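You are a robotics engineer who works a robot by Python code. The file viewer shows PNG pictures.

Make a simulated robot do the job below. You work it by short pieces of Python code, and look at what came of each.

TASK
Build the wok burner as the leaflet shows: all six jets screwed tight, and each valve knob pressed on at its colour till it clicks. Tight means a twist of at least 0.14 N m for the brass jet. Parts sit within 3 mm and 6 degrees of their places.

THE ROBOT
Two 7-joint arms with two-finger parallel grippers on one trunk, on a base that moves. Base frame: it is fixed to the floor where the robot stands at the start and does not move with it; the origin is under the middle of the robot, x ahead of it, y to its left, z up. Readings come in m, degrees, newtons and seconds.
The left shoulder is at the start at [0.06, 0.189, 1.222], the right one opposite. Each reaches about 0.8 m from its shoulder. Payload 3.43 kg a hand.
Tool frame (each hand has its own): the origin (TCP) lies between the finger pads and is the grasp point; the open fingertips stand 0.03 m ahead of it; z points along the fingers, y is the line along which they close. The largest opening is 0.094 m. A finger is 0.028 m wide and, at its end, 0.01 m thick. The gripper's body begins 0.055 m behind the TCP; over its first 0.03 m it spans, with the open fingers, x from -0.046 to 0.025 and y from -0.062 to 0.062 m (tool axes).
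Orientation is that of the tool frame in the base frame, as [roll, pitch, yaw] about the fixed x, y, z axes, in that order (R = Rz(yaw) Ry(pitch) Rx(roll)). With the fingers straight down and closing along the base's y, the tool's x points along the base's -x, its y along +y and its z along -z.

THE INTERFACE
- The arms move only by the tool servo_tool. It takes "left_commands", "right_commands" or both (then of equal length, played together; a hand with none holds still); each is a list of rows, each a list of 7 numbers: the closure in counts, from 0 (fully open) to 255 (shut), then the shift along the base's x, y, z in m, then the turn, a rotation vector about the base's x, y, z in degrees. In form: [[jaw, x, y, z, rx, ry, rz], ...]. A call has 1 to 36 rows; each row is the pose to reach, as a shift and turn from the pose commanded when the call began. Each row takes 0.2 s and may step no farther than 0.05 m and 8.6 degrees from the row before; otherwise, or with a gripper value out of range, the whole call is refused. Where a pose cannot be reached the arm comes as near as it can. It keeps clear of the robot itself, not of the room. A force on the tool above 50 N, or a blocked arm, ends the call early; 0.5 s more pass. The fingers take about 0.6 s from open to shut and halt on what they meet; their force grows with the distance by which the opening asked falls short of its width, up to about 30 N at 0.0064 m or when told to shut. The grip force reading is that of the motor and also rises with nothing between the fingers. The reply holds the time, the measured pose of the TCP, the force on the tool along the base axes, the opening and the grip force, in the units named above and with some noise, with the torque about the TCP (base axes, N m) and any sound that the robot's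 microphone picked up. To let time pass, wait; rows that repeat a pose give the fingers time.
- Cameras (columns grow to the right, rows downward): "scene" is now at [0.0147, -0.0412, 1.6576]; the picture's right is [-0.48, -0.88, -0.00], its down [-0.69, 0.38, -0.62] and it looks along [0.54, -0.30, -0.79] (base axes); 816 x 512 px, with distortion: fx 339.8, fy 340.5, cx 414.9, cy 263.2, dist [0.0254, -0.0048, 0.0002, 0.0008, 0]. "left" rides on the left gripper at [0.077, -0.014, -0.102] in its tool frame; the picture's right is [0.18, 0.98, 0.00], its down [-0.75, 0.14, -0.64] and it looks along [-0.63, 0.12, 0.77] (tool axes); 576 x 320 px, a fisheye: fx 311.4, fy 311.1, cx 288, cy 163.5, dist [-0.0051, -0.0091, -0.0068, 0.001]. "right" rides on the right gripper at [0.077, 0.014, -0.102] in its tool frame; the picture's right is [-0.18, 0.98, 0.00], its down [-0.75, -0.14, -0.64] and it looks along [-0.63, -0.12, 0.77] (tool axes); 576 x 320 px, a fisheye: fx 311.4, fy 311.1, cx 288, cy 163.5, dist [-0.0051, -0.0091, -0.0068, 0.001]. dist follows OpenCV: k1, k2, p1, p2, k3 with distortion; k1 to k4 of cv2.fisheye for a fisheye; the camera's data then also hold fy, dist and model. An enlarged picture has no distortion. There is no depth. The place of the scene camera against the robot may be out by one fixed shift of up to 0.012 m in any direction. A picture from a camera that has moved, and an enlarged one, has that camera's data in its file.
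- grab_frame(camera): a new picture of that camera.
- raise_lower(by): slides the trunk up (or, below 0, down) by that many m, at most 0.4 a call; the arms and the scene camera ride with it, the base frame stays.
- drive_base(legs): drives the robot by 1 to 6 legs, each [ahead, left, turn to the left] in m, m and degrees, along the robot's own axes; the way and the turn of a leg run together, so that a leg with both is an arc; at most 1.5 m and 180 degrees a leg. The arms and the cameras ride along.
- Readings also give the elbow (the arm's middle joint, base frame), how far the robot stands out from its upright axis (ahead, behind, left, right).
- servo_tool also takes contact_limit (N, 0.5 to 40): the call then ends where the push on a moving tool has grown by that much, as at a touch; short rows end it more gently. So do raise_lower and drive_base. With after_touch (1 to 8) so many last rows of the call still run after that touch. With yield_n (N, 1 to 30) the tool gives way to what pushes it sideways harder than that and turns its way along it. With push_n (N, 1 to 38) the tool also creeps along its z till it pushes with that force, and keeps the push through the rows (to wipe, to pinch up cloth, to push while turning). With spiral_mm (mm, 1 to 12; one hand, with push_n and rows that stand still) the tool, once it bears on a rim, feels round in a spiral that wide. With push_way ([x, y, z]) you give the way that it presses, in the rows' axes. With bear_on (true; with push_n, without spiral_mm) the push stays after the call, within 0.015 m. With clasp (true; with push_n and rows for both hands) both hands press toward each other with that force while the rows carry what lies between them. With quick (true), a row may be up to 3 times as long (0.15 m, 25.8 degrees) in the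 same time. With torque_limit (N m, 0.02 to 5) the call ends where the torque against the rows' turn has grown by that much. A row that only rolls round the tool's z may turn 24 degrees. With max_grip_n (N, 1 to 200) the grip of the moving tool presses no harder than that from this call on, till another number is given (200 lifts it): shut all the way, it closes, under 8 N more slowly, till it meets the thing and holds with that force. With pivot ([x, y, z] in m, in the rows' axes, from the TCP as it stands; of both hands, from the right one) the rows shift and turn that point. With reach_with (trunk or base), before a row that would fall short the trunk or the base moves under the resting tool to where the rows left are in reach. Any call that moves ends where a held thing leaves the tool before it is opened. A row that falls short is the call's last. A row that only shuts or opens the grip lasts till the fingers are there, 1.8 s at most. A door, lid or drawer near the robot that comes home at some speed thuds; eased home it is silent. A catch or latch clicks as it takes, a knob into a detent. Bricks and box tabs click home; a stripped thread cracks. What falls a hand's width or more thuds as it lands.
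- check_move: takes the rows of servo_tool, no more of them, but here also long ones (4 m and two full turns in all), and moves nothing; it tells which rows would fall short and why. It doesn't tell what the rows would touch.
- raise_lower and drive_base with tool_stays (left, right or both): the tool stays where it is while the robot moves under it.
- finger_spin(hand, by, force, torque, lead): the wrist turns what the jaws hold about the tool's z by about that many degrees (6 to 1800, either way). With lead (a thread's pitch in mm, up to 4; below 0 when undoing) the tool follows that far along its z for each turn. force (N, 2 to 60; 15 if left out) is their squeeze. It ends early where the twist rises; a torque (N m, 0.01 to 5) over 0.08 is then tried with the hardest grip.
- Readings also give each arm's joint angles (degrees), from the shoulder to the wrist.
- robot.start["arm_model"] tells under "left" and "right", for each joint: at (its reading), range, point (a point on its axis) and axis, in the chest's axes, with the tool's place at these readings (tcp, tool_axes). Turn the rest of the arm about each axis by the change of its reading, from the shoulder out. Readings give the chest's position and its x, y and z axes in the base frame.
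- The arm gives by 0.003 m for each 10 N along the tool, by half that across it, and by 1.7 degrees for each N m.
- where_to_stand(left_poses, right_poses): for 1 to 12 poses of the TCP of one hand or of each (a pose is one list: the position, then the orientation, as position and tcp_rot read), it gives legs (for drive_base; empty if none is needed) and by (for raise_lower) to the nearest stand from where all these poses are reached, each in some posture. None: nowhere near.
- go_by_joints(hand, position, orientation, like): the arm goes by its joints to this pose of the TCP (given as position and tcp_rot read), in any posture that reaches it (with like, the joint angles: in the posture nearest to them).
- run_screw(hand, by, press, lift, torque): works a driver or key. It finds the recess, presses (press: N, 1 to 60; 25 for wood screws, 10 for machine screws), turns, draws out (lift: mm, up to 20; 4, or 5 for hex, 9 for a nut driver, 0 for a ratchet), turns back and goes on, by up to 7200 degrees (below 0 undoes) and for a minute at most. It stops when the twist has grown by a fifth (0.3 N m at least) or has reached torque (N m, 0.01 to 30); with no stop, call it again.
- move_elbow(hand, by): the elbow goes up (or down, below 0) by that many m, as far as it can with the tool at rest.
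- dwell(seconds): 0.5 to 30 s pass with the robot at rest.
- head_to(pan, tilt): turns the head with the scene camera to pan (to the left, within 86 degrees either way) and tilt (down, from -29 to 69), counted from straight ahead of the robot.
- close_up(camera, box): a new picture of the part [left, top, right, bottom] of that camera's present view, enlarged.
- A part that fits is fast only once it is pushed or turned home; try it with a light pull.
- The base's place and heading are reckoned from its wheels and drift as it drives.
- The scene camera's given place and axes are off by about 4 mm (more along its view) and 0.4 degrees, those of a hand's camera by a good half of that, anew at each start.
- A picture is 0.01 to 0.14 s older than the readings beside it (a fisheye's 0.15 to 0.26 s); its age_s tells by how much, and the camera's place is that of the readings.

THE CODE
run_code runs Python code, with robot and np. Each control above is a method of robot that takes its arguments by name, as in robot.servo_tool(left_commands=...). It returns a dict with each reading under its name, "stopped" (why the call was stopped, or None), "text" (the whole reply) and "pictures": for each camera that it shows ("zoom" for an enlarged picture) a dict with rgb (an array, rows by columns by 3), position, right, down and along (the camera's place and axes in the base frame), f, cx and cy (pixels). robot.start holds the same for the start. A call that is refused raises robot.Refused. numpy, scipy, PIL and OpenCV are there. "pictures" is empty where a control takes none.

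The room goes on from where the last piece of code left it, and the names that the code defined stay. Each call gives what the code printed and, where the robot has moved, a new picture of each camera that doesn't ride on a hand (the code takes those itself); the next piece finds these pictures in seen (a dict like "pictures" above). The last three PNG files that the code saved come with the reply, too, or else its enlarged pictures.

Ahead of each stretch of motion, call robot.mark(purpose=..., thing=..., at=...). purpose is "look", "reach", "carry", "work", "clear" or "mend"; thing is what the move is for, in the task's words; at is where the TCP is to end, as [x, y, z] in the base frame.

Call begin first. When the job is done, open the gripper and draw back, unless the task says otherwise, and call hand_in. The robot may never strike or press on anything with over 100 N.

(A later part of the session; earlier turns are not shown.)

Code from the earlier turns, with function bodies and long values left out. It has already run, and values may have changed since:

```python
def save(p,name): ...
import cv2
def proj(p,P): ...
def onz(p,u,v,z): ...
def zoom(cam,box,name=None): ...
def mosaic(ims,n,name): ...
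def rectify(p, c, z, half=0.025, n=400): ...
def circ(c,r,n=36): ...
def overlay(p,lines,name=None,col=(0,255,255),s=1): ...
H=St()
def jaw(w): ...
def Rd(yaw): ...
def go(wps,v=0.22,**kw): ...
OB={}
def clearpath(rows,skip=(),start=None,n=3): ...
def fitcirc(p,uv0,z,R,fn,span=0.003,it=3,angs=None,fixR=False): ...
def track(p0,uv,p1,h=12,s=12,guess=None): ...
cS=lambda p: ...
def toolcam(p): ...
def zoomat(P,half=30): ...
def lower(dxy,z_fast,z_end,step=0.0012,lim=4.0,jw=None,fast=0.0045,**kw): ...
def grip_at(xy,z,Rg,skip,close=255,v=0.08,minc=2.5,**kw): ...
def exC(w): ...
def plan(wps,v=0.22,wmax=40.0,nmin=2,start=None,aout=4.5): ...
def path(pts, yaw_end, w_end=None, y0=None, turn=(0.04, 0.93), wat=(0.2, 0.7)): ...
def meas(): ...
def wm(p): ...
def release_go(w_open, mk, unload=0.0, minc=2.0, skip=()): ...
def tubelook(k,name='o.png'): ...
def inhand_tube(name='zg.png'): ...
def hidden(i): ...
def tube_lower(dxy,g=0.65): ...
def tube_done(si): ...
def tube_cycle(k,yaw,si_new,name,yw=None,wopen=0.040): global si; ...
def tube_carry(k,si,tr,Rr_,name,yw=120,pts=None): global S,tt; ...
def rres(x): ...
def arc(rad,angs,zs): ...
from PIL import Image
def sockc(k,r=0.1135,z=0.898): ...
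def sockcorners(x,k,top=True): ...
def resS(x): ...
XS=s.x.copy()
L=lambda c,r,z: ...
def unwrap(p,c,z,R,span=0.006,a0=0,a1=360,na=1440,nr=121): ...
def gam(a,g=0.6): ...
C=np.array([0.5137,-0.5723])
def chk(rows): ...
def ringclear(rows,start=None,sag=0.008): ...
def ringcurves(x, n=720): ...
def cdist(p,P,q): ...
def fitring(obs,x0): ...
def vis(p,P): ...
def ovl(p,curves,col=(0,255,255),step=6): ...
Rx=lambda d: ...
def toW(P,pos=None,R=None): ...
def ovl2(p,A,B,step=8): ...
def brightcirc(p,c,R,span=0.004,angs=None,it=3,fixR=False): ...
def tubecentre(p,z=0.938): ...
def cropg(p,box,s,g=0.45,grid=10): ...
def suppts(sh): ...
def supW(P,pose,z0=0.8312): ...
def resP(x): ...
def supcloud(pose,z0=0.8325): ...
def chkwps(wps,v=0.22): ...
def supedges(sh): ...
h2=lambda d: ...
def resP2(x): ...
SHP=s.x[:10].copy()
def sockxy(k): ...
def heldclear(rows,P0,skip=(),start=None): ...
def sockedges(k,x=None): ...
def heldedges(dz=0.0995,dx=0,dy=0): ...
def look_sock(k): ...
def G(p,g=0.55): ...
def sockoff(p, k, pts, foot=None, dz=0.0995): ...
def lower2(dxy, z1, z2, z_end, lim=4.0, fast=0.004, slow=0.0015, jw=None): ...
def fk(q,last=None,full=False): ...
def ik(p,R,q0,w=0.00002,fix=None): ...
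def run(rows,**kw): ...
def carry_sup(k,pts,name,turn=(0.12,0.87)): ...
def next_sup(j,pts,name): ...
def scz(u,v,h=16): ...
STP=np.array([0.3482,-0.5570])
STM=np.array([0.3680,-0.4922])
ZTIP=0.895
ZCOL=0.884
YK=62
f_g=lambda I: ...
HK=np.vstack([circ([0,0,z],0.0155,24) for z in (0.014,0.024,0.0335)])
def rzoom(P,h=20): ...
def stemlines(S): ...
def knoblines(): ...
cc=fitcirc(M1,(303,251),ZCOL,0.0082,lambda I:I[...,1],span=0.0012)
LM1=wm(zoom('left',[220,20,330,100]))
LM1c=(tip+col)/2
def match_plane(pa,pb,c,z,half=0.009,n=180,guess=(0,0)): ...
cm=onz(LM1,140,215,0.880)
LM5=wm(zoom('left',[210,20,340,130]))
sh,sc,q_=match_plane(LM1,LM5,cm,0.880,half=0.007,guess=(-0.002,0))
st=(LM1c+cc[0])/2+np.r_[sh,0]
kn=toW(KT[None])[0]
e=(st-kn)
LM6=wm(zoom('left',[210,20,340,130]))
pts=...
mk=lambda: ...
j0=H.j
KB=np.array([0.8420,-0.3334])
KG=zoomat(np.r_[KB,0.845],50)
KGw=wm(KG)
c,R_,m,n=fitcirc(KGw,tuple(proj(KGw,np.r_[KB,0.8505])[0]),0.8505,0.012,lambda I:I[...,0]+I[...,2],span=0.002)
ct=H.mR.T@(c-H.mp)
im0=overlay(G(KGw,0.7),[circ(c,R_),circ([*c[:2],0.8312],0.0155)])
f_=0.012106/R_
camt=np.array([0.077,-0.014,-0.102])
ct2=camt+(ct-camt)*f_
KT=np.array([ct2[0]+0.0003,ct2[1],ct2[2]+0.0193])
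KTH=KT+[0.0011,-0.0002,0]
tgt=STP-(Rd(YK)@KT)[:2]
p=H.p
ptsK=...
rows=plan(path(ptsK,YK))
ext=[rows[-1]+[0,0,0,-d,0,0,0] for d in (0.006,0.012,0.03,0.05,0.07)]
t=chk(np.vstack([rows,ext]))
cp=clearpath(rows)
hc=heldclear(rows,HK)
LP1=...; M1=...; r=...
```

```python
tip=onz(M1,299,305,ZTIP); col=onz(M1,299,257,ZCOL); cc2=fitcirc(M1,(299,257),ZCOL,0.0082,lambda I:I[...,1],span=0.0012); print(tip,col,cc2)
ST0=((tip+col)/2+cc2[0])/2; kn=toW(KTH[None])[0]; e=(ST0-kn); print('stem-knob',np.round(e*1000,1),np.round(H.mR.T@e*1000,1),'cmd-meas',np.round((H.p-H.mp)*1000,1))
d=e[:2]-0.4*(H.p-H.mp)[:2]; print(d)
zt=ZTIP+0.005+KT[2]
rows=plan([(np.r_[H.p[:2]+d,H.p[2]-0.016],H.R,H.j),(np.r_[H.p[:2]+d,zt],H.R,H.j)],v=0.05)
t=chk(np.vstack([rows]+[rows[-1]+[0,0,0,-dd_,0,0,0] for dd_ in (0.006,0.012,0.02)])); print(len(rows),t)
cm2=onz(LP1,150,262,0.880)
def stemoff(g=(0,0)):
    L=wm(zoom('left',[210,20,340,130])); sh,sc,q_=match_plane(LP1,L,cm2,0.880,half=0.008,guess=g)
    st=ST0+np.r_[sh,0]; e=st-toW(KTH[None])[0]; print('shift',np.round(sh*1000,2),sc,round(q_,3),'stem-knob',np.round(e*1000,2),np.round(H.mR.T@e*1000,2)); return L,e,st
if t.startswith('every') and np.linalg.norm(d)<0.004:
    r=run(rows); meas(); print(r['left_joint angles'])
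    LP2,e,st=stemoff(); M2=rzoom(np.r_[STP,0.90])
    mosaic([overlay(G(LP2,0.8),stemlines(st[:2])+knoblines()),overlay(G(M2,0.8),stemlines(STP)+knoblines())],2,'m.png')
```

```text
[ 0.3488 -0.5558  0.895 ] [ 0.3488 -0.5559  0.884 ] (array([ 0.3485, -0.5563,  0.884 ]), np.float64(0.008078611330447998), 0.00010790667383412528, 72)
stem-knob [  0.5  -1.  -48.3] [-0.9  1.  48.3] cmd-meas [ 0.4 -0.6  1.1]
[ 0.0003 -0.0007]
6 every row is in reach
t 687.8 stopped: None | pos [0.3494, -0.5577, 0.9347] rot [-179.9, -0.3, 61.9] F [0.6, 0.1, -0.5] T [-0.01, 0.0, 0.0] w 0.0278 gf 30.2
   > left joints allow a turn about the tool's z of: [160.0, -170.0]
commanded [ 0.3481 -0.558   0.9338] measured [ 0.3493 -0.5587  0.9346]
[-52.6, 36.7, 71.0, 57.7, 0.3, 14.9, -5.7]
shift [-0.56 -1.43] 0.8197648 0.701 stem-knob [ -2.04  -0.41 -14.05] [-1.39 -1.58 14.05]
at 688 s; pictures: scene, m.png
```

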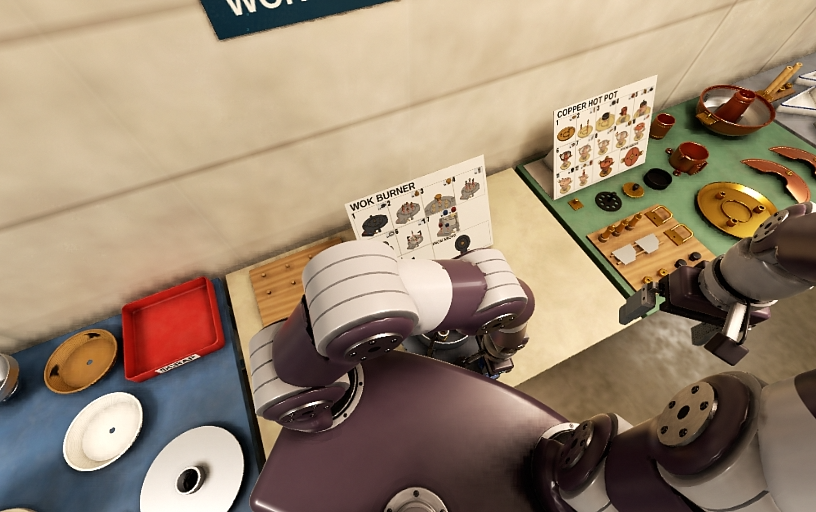

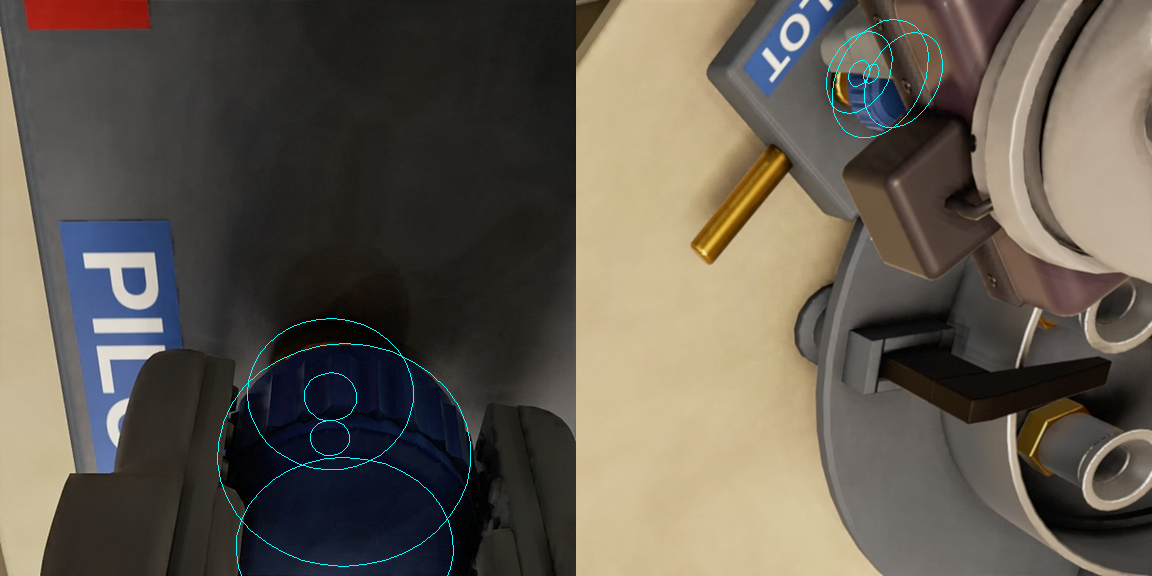

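```python
A1=np.array([onz(LP1,*uv,0.880) for uv in((88,200),(198,199))]); A2=np.array([onz(LP2,*uv,0.880) for uv in((60,221),(169,220))]); print(np.round((A2-A1)*1000,2),np.linalg.norm(A1[0]-A1[1]),np.linalg.norm(A2[0]-A2[1]))
def match_plane2(pa,pb,c,z,half=0.0065,n=160,guess=(0,0),ch=0):
    a=rectify(pa,c,z,half,n).astype(np.float32)[...,ch]; b=rectify(pb,np.array(c[:2])+guess,z,half,n).astype(np.float32)[...,ch]
    a=cv2.GaussianBlur(a,(0,0),2); b=cv2.GaussianBlur(b,(0,0),2)
    W=np.eye(2,3,dtype=np.float32); cc_,W=cv2.findTransformECC(a,b,W,cv2.MOTION_TRANSLATION,(cv2.TERM_CRITERIA_EPS|cv2.TERM_CRITERIA_COUNT,200,1e-6),None,1)
    px=2*half/n; return np.array(guess)+np.array([-W[1,2]*px,-W[0,2]*px]),cc_
cm2=onz(LP1,148,262,0.880)
def stemoff2(L,g):
    sh,q_=match_plane2(LP1,L,cm2,0.880,guess=g); st=ST0+np.r_[sh,0]; e=st-toW(KTH[None])[0]
    print('shift',np.round(sh*1000,2),round(q_,3),'stem-knob',np.round(e*1000,2),np.round(H.mR.T@e*1000,2)); return e,sh
e,sh=stemoff2(LP2,(A2-A1).mean(0)[:2])
```

```text
[[-0.85 -2.5   0.  ]
 [-0.86 -2.49  0.  ]] 0.013534546491153057 0.013514938703785664
shift [-0.82 -2.39] 0.996 stem-knob [ -2.3   -1.37 -14.05] [-2.36 -1.36 14.04]
at 688 s; pictures: none, as the robot has not moved
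```

```python
r=lower(e[:2]*0.9,0.9305,0.913,step=0.0012,lim=5.0,fast=0.0012); meas()
LP3=wm(zoom('left',[210,20,340,130])); e3_,sh3=stemoff2(LP3,sh); M2=rzoom(np.r_[STP,0.90])
mosaic([overlay(G(LP3,0.7),knoblines()),Image.fromarray(M2['rgb'])],2,'m.png')
```

```text
t 691.5 stopped: stopped in row 16 (left hand): the force on the tool changed by as much as was asked; the commanded pose now lies on the row's line, as far along as the tool got | pos [0.3451, -0.5596, 0.92] rot [-179.9, -0.3, 61.9] F [1.1, -0.4, 0.1] T [0.02, 0.0, 0.01] w 0.0278 gf 30.2
   > left joints allow a turn about the tool's z of: [160.0, -170.0]
   > stopped in row 16 (left hand): the force on the tool changed by as much as was asked; the commanded pose now lies on the row's line, as far along as the tool got
commanded [ 0.346  -0.5593  0.92  ] measured [ 0.3462 -0.5594  0.9198]
shift [-1.43 -1.27] 0.984 stem-knob [0.13 0.47 0.72] [ 0.48 -0.11 -0.72]
at 691 s; pictures: scene, m.png
```

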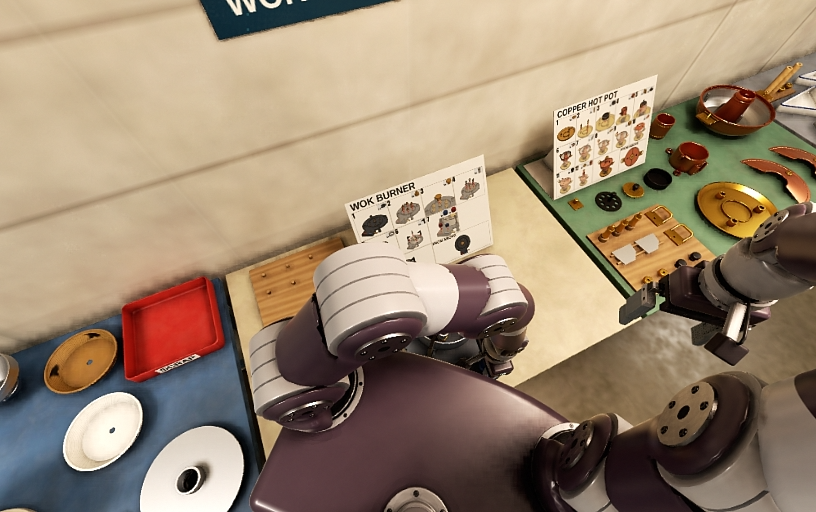

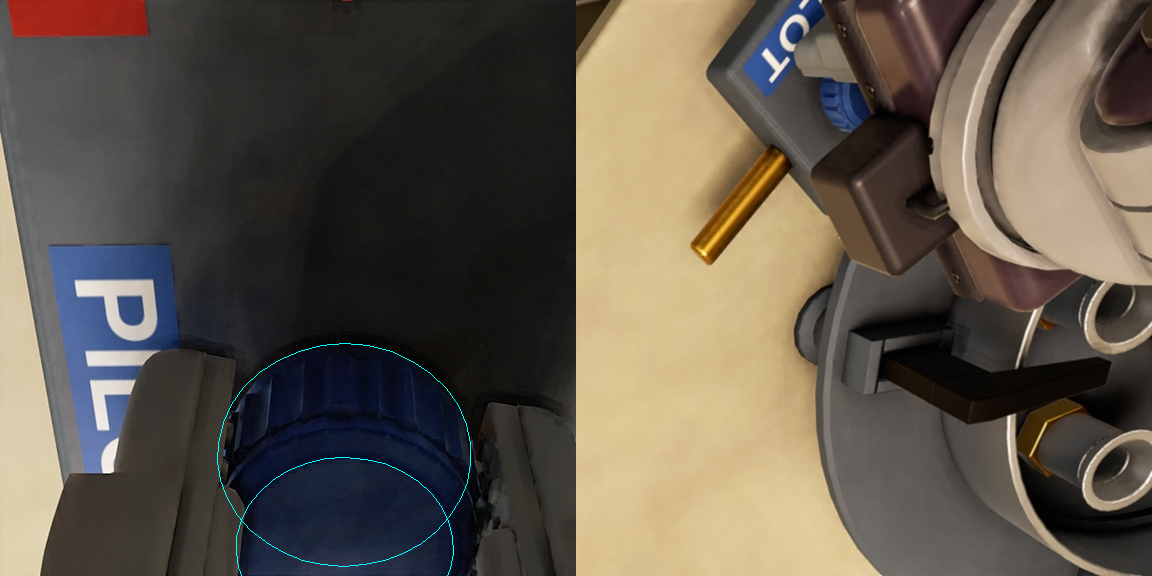

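```python
robot.mark(purpose='work',thing='blue knob',at=[0.346,-0.5594,0.918])
r=run([[255,0,0,0,0,0,0]]*7,push_n=20); meas()
LP4=wm(zoom('left',[210,20,340,130]))
print([np.round(np.array(track(LP3,uv,LP4)[0])-uv,1) for uv in ((50,245),(170,244),(342,420))])
```

```text
t 693.0 stopped: None | pos [0.3453, -0.5596, 0.9186] rot [-180.0, -0.3, 61.9] F [1.2, 2.8, 20.4] T [0.08, -0.07, 0.0] w 0.0278 gf 30.0
   > left joints allow a turn about the tool's z of: [160.0, -170.0]
   > heard: snap
commanded [ 0.346  -0.5593  0.9186] measured [ 0.3462 -0.5598  0.9185]
[array([-1.3,  7.9]), array([-2. ,  7.8]), array([-0.5,  0.1])]
at 693 s; pictures: scene, 900_zoom.png
```

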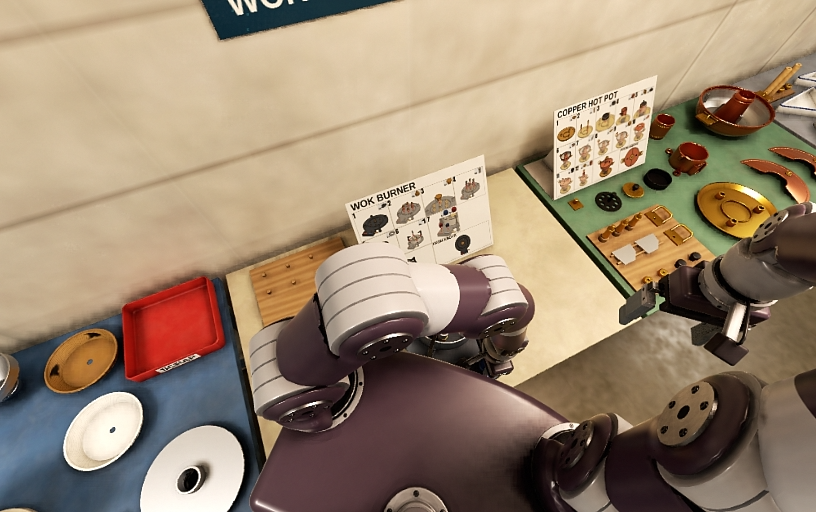

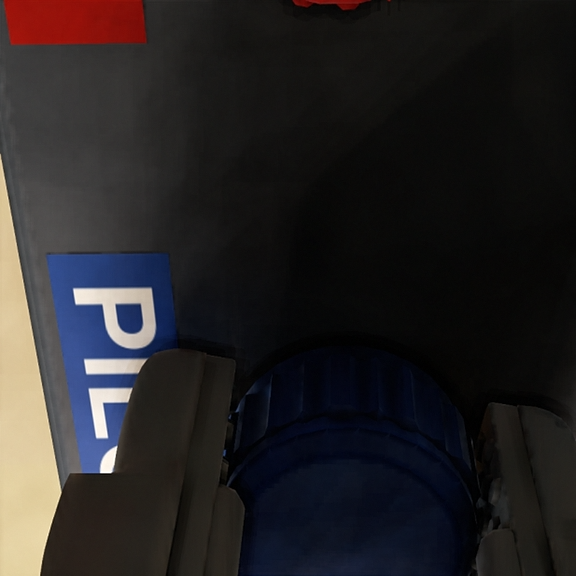

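```python
z0=H.p[2]
r=run([[255,0,0,dz,0,0,0] for dz in (0.0025,0.005,0.0065,0.0074,0.0074)]); H.p[2]=z0; meas()
LP5=wm(zoom('left',[210,20,340,130]))
print([np.round(np.array(track(LP4,uv,LP5)[0])-uv,1) for uv in ((48,254),(168,252),(342,420))])
```

```text
t 694.1 stopped: None | pos [0.3453, -0.5596, 0.9186] rot [-180.0, -0.3, 61.9] F [2.4, -1.1, -4.3] T [-0.07, -0.02, -0.03] w 0.0278 gf 30.3
   > left joints allow a turn about the tool's z of: [160.0, -170.0]
commanded [ 0.346  -0.5593  0.9186] measured [ 0.3462 -0.5598  0.9185]
[array([-0. , -1.9]), array([ 0. , -0.7]), array([0.2, 0. ])]
at 694 s; pictures: scene, 904_zoom.png
```

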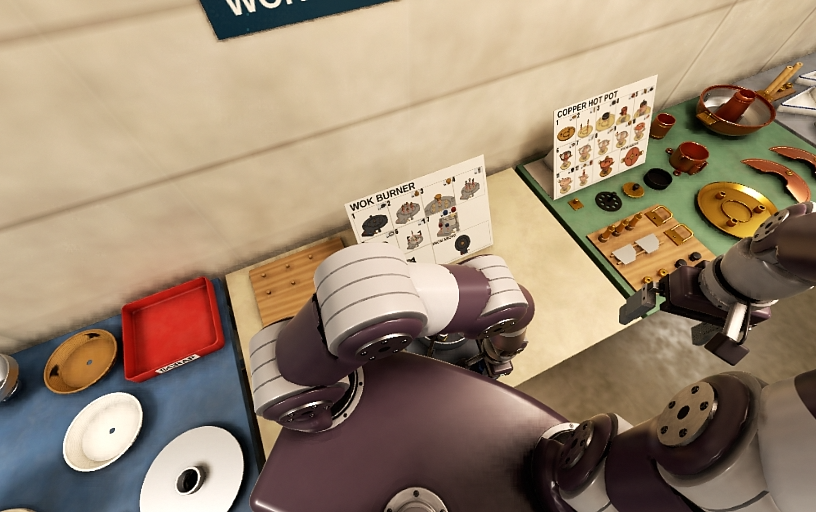

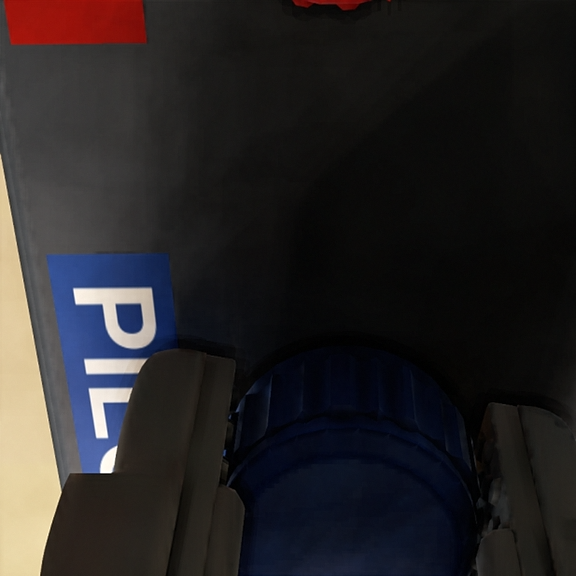

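```python
OB['blueset']=np.vstack([circ([0.3468,-0.5590,z],0.0155,36) for z in (0.885,0.894,0.903)])
H.p=np.array([0.346,-0.5593,0.9198]); p=H.p.copy()
pts=[[p[0],p[1],0.965],[p[0]+0.006,p[1],1.015],[0.41,-0.56,1.055],[0.56,-0.53,1.085],[0.68,-0.42,1.10],[0.72,-0.35,1.10]]
mk=lambda:path(pts,YK,0.07,wat=(0.3,0.9))
j0=H.j; H.j=jaw(0.044); rows=plan(mk()); H.j=j0
t=chk(rows); print(len(rows),t)
if t.startswith('every'):
    robot.mark(purpose='clear',thing='blue knob',at=[0.72,-0.35,1.10])
    r=release_go(0.044,mk,unload=-0.0008,minc=3)
    if r is not None:
        meas()
        ZS=cS(zoom('scene',[385,255,515,385],'zs.png')); ZS['position']=ZS['position']-np.r_[XS[8:10],0]
        ZRr=zoom('right',[370,0,560,60],'zr.png')
        save(H.pic,'l.png')
```

```text
16 every row is in reach
16 [(5.9, 'blueset', 'f+', 0), (33.8, 'set2', 'body', 0), (37.8, 'ring', 'F+', 0), (41.0, 'redset', 'f-', 0)]
t 699.8 stopped: None | pos [0.7203, -0.3473, 1.1017] rot [179.9, -0.4, 61.9] F [0.2, 0.3, 0.2] T [-0.06, 0.01, -0.01] w 0.07 gf 0.0
   > left joints allow a turn about the tool's z of: [70.0, -260.0]
commanded [ 0.72 -0.35  1.1 ] measured [ 0.7201 -0.3478  1.1011]
at 700 s; pictures: scene, zs.png, zr.png, l.png
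```

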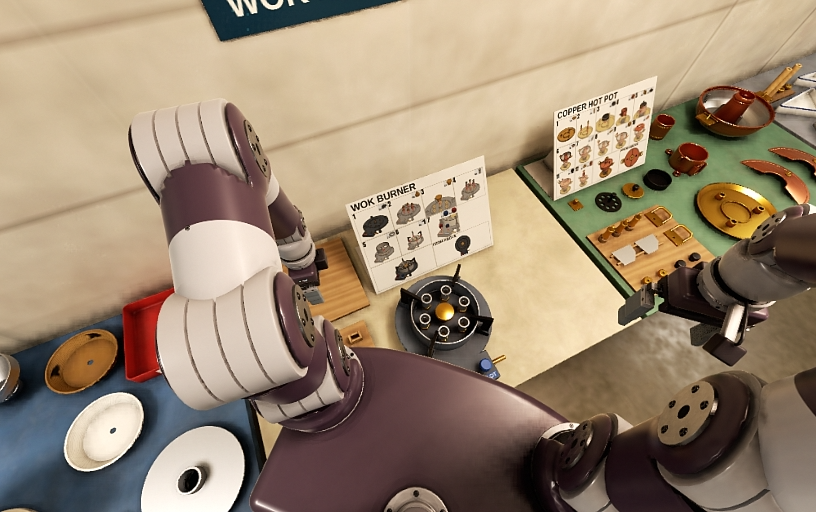

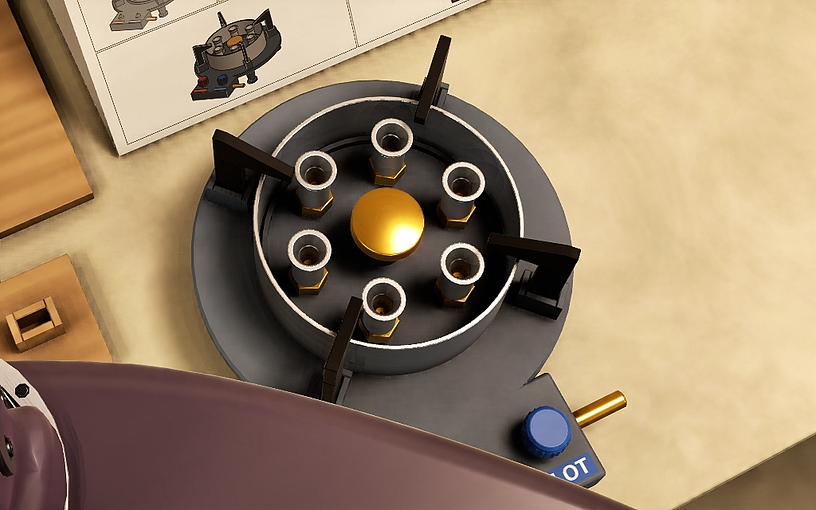

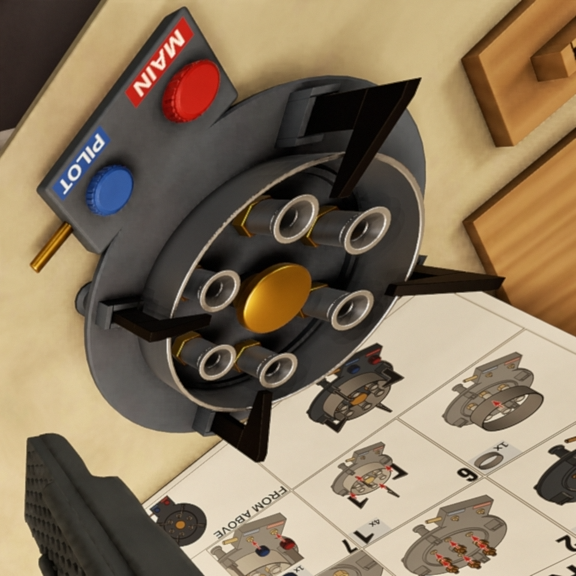

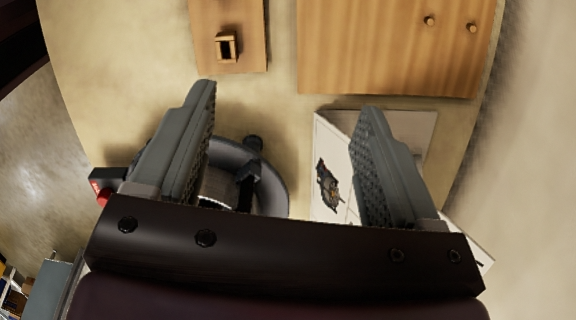

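```python
ps=cS(robot.grab_frame(camera='scene')['pictures']['scene'])
ims=[];VF={}
ZT=cS(zoom('scene',[404,275,486,352])); ZT['position']=ZT['position']-np.r_[XS[8:10],0]
m_,rad=tubecentre(ZT); print('tubes',m_,rad); print('ring',brightcirc(ZT,[*C,0.939],0.0885))
offS=m_[:2]-np.array([0.5136,-0.5718])
for k in range(4):
    u,v=proj(ps,np.r_[sockxy(k)*0.85+C*0.15,0.945])[0]; VF[k]=scz(u,v,26)
    ims.append(overlay(G(VF[k],0.5),[supW(e_,[*sockxy(k)+offS,XS[2]+k*np.pi/2],0.881) for e_ in supedges(SHP)]+[l+np.r_[offS,0] for l in sockedges(k)]))
mosaic(ims,2,'m.png')
ZR2=zoom('right',[390,0,570,40]); mr,_=tubecentre(ZR2); print('right',mr,_); offR=mr[:2]-np.array([0.5136,-0.5718])
L_=[supW(e_,[*sockxy(k)+offR,XS[2]+k*np.pi/2],0.881) for e_ in supedges(SHP) for k in range(4)]+[circ([*S+offR,0.9035],0.012) for S in (STM,STP)]
overlay(G(ZR2,0.55),L_,'m2.png',s=2)
```

```text
tubes [ 0.5137 -0.5718  0.938 ] [0.0578 0.058  0.0579 0.0578 0.0578 0.0579]
ring (array([ 0.5128, -0.5713,  0.939 ]), np.float64(0.08862426377442596), 0.00010335554573645545, 82)
right [ 0.5132 -0.5726  0.938 ] [0.0577 0.0579 0.0577 0.0577 0.0578 0.0576]
at 700 s; pictures: m.png, m2.png
```

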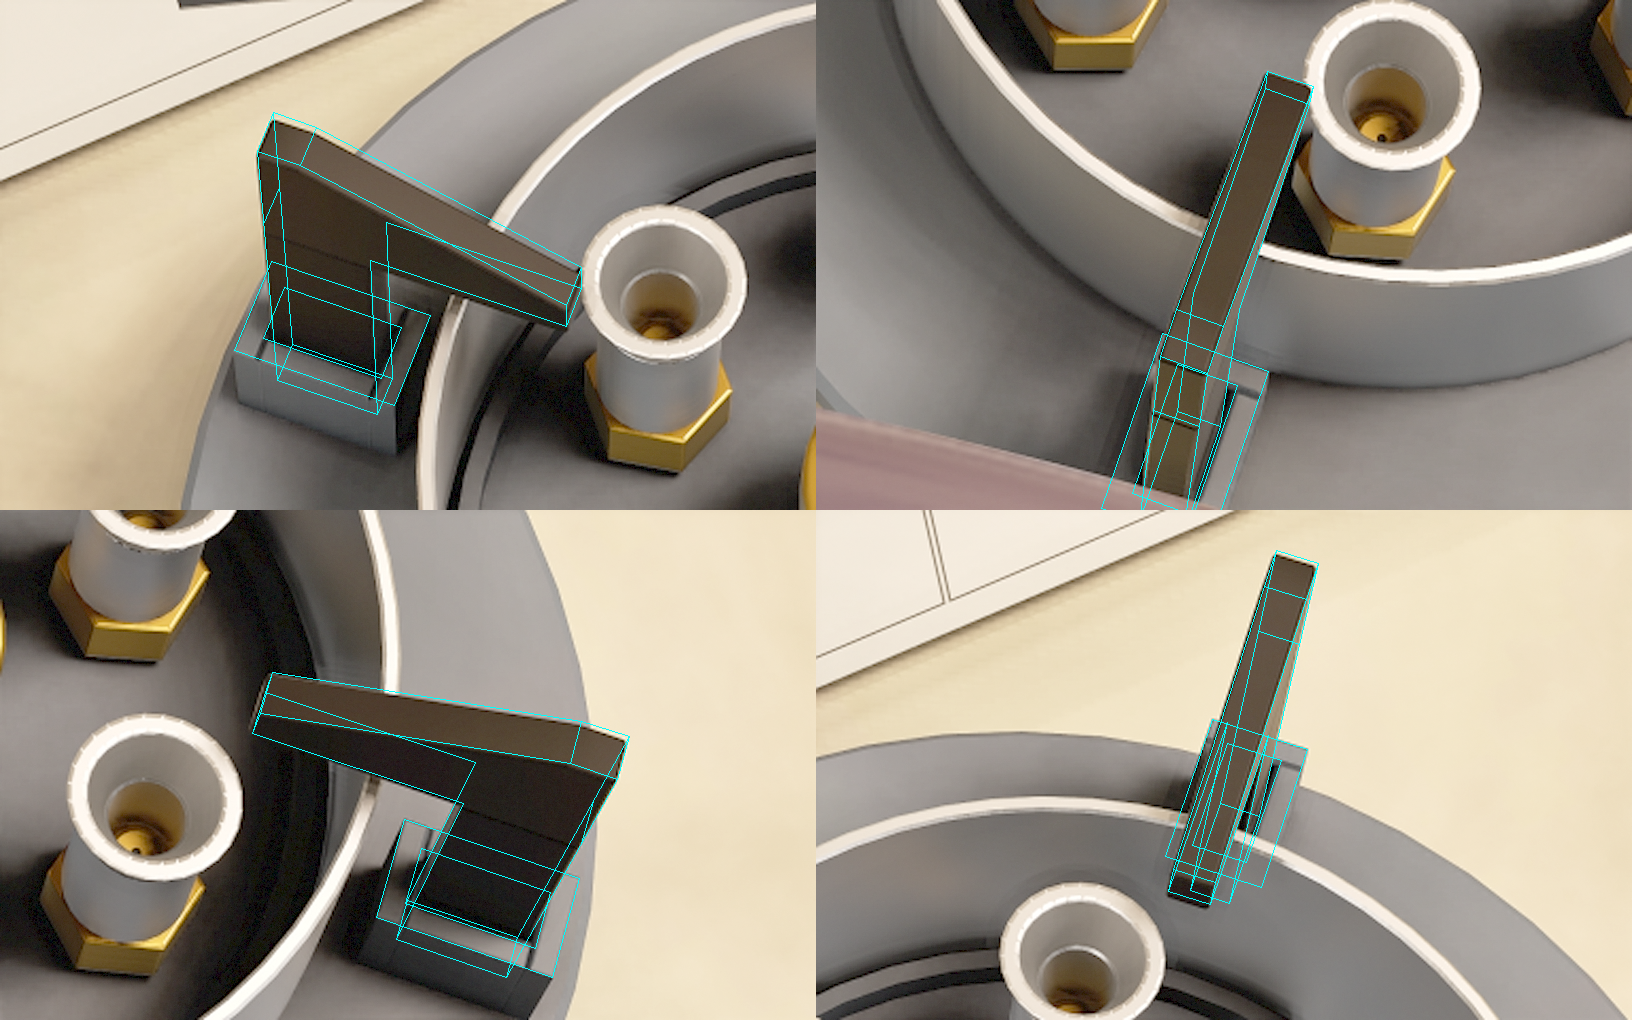

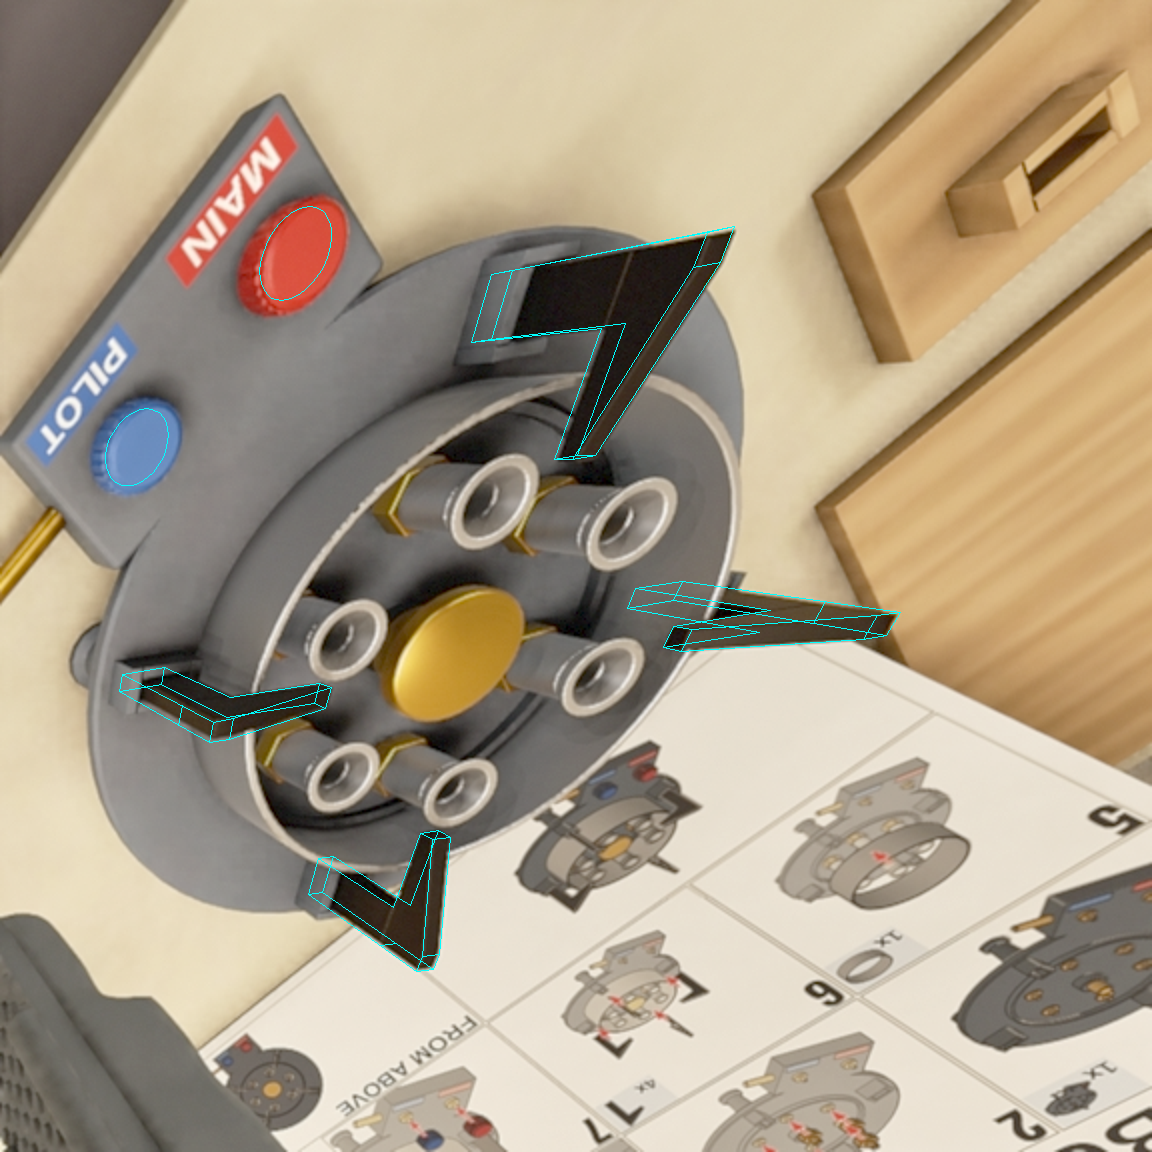

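Request:
hand_in()

```text
Handed in.
```

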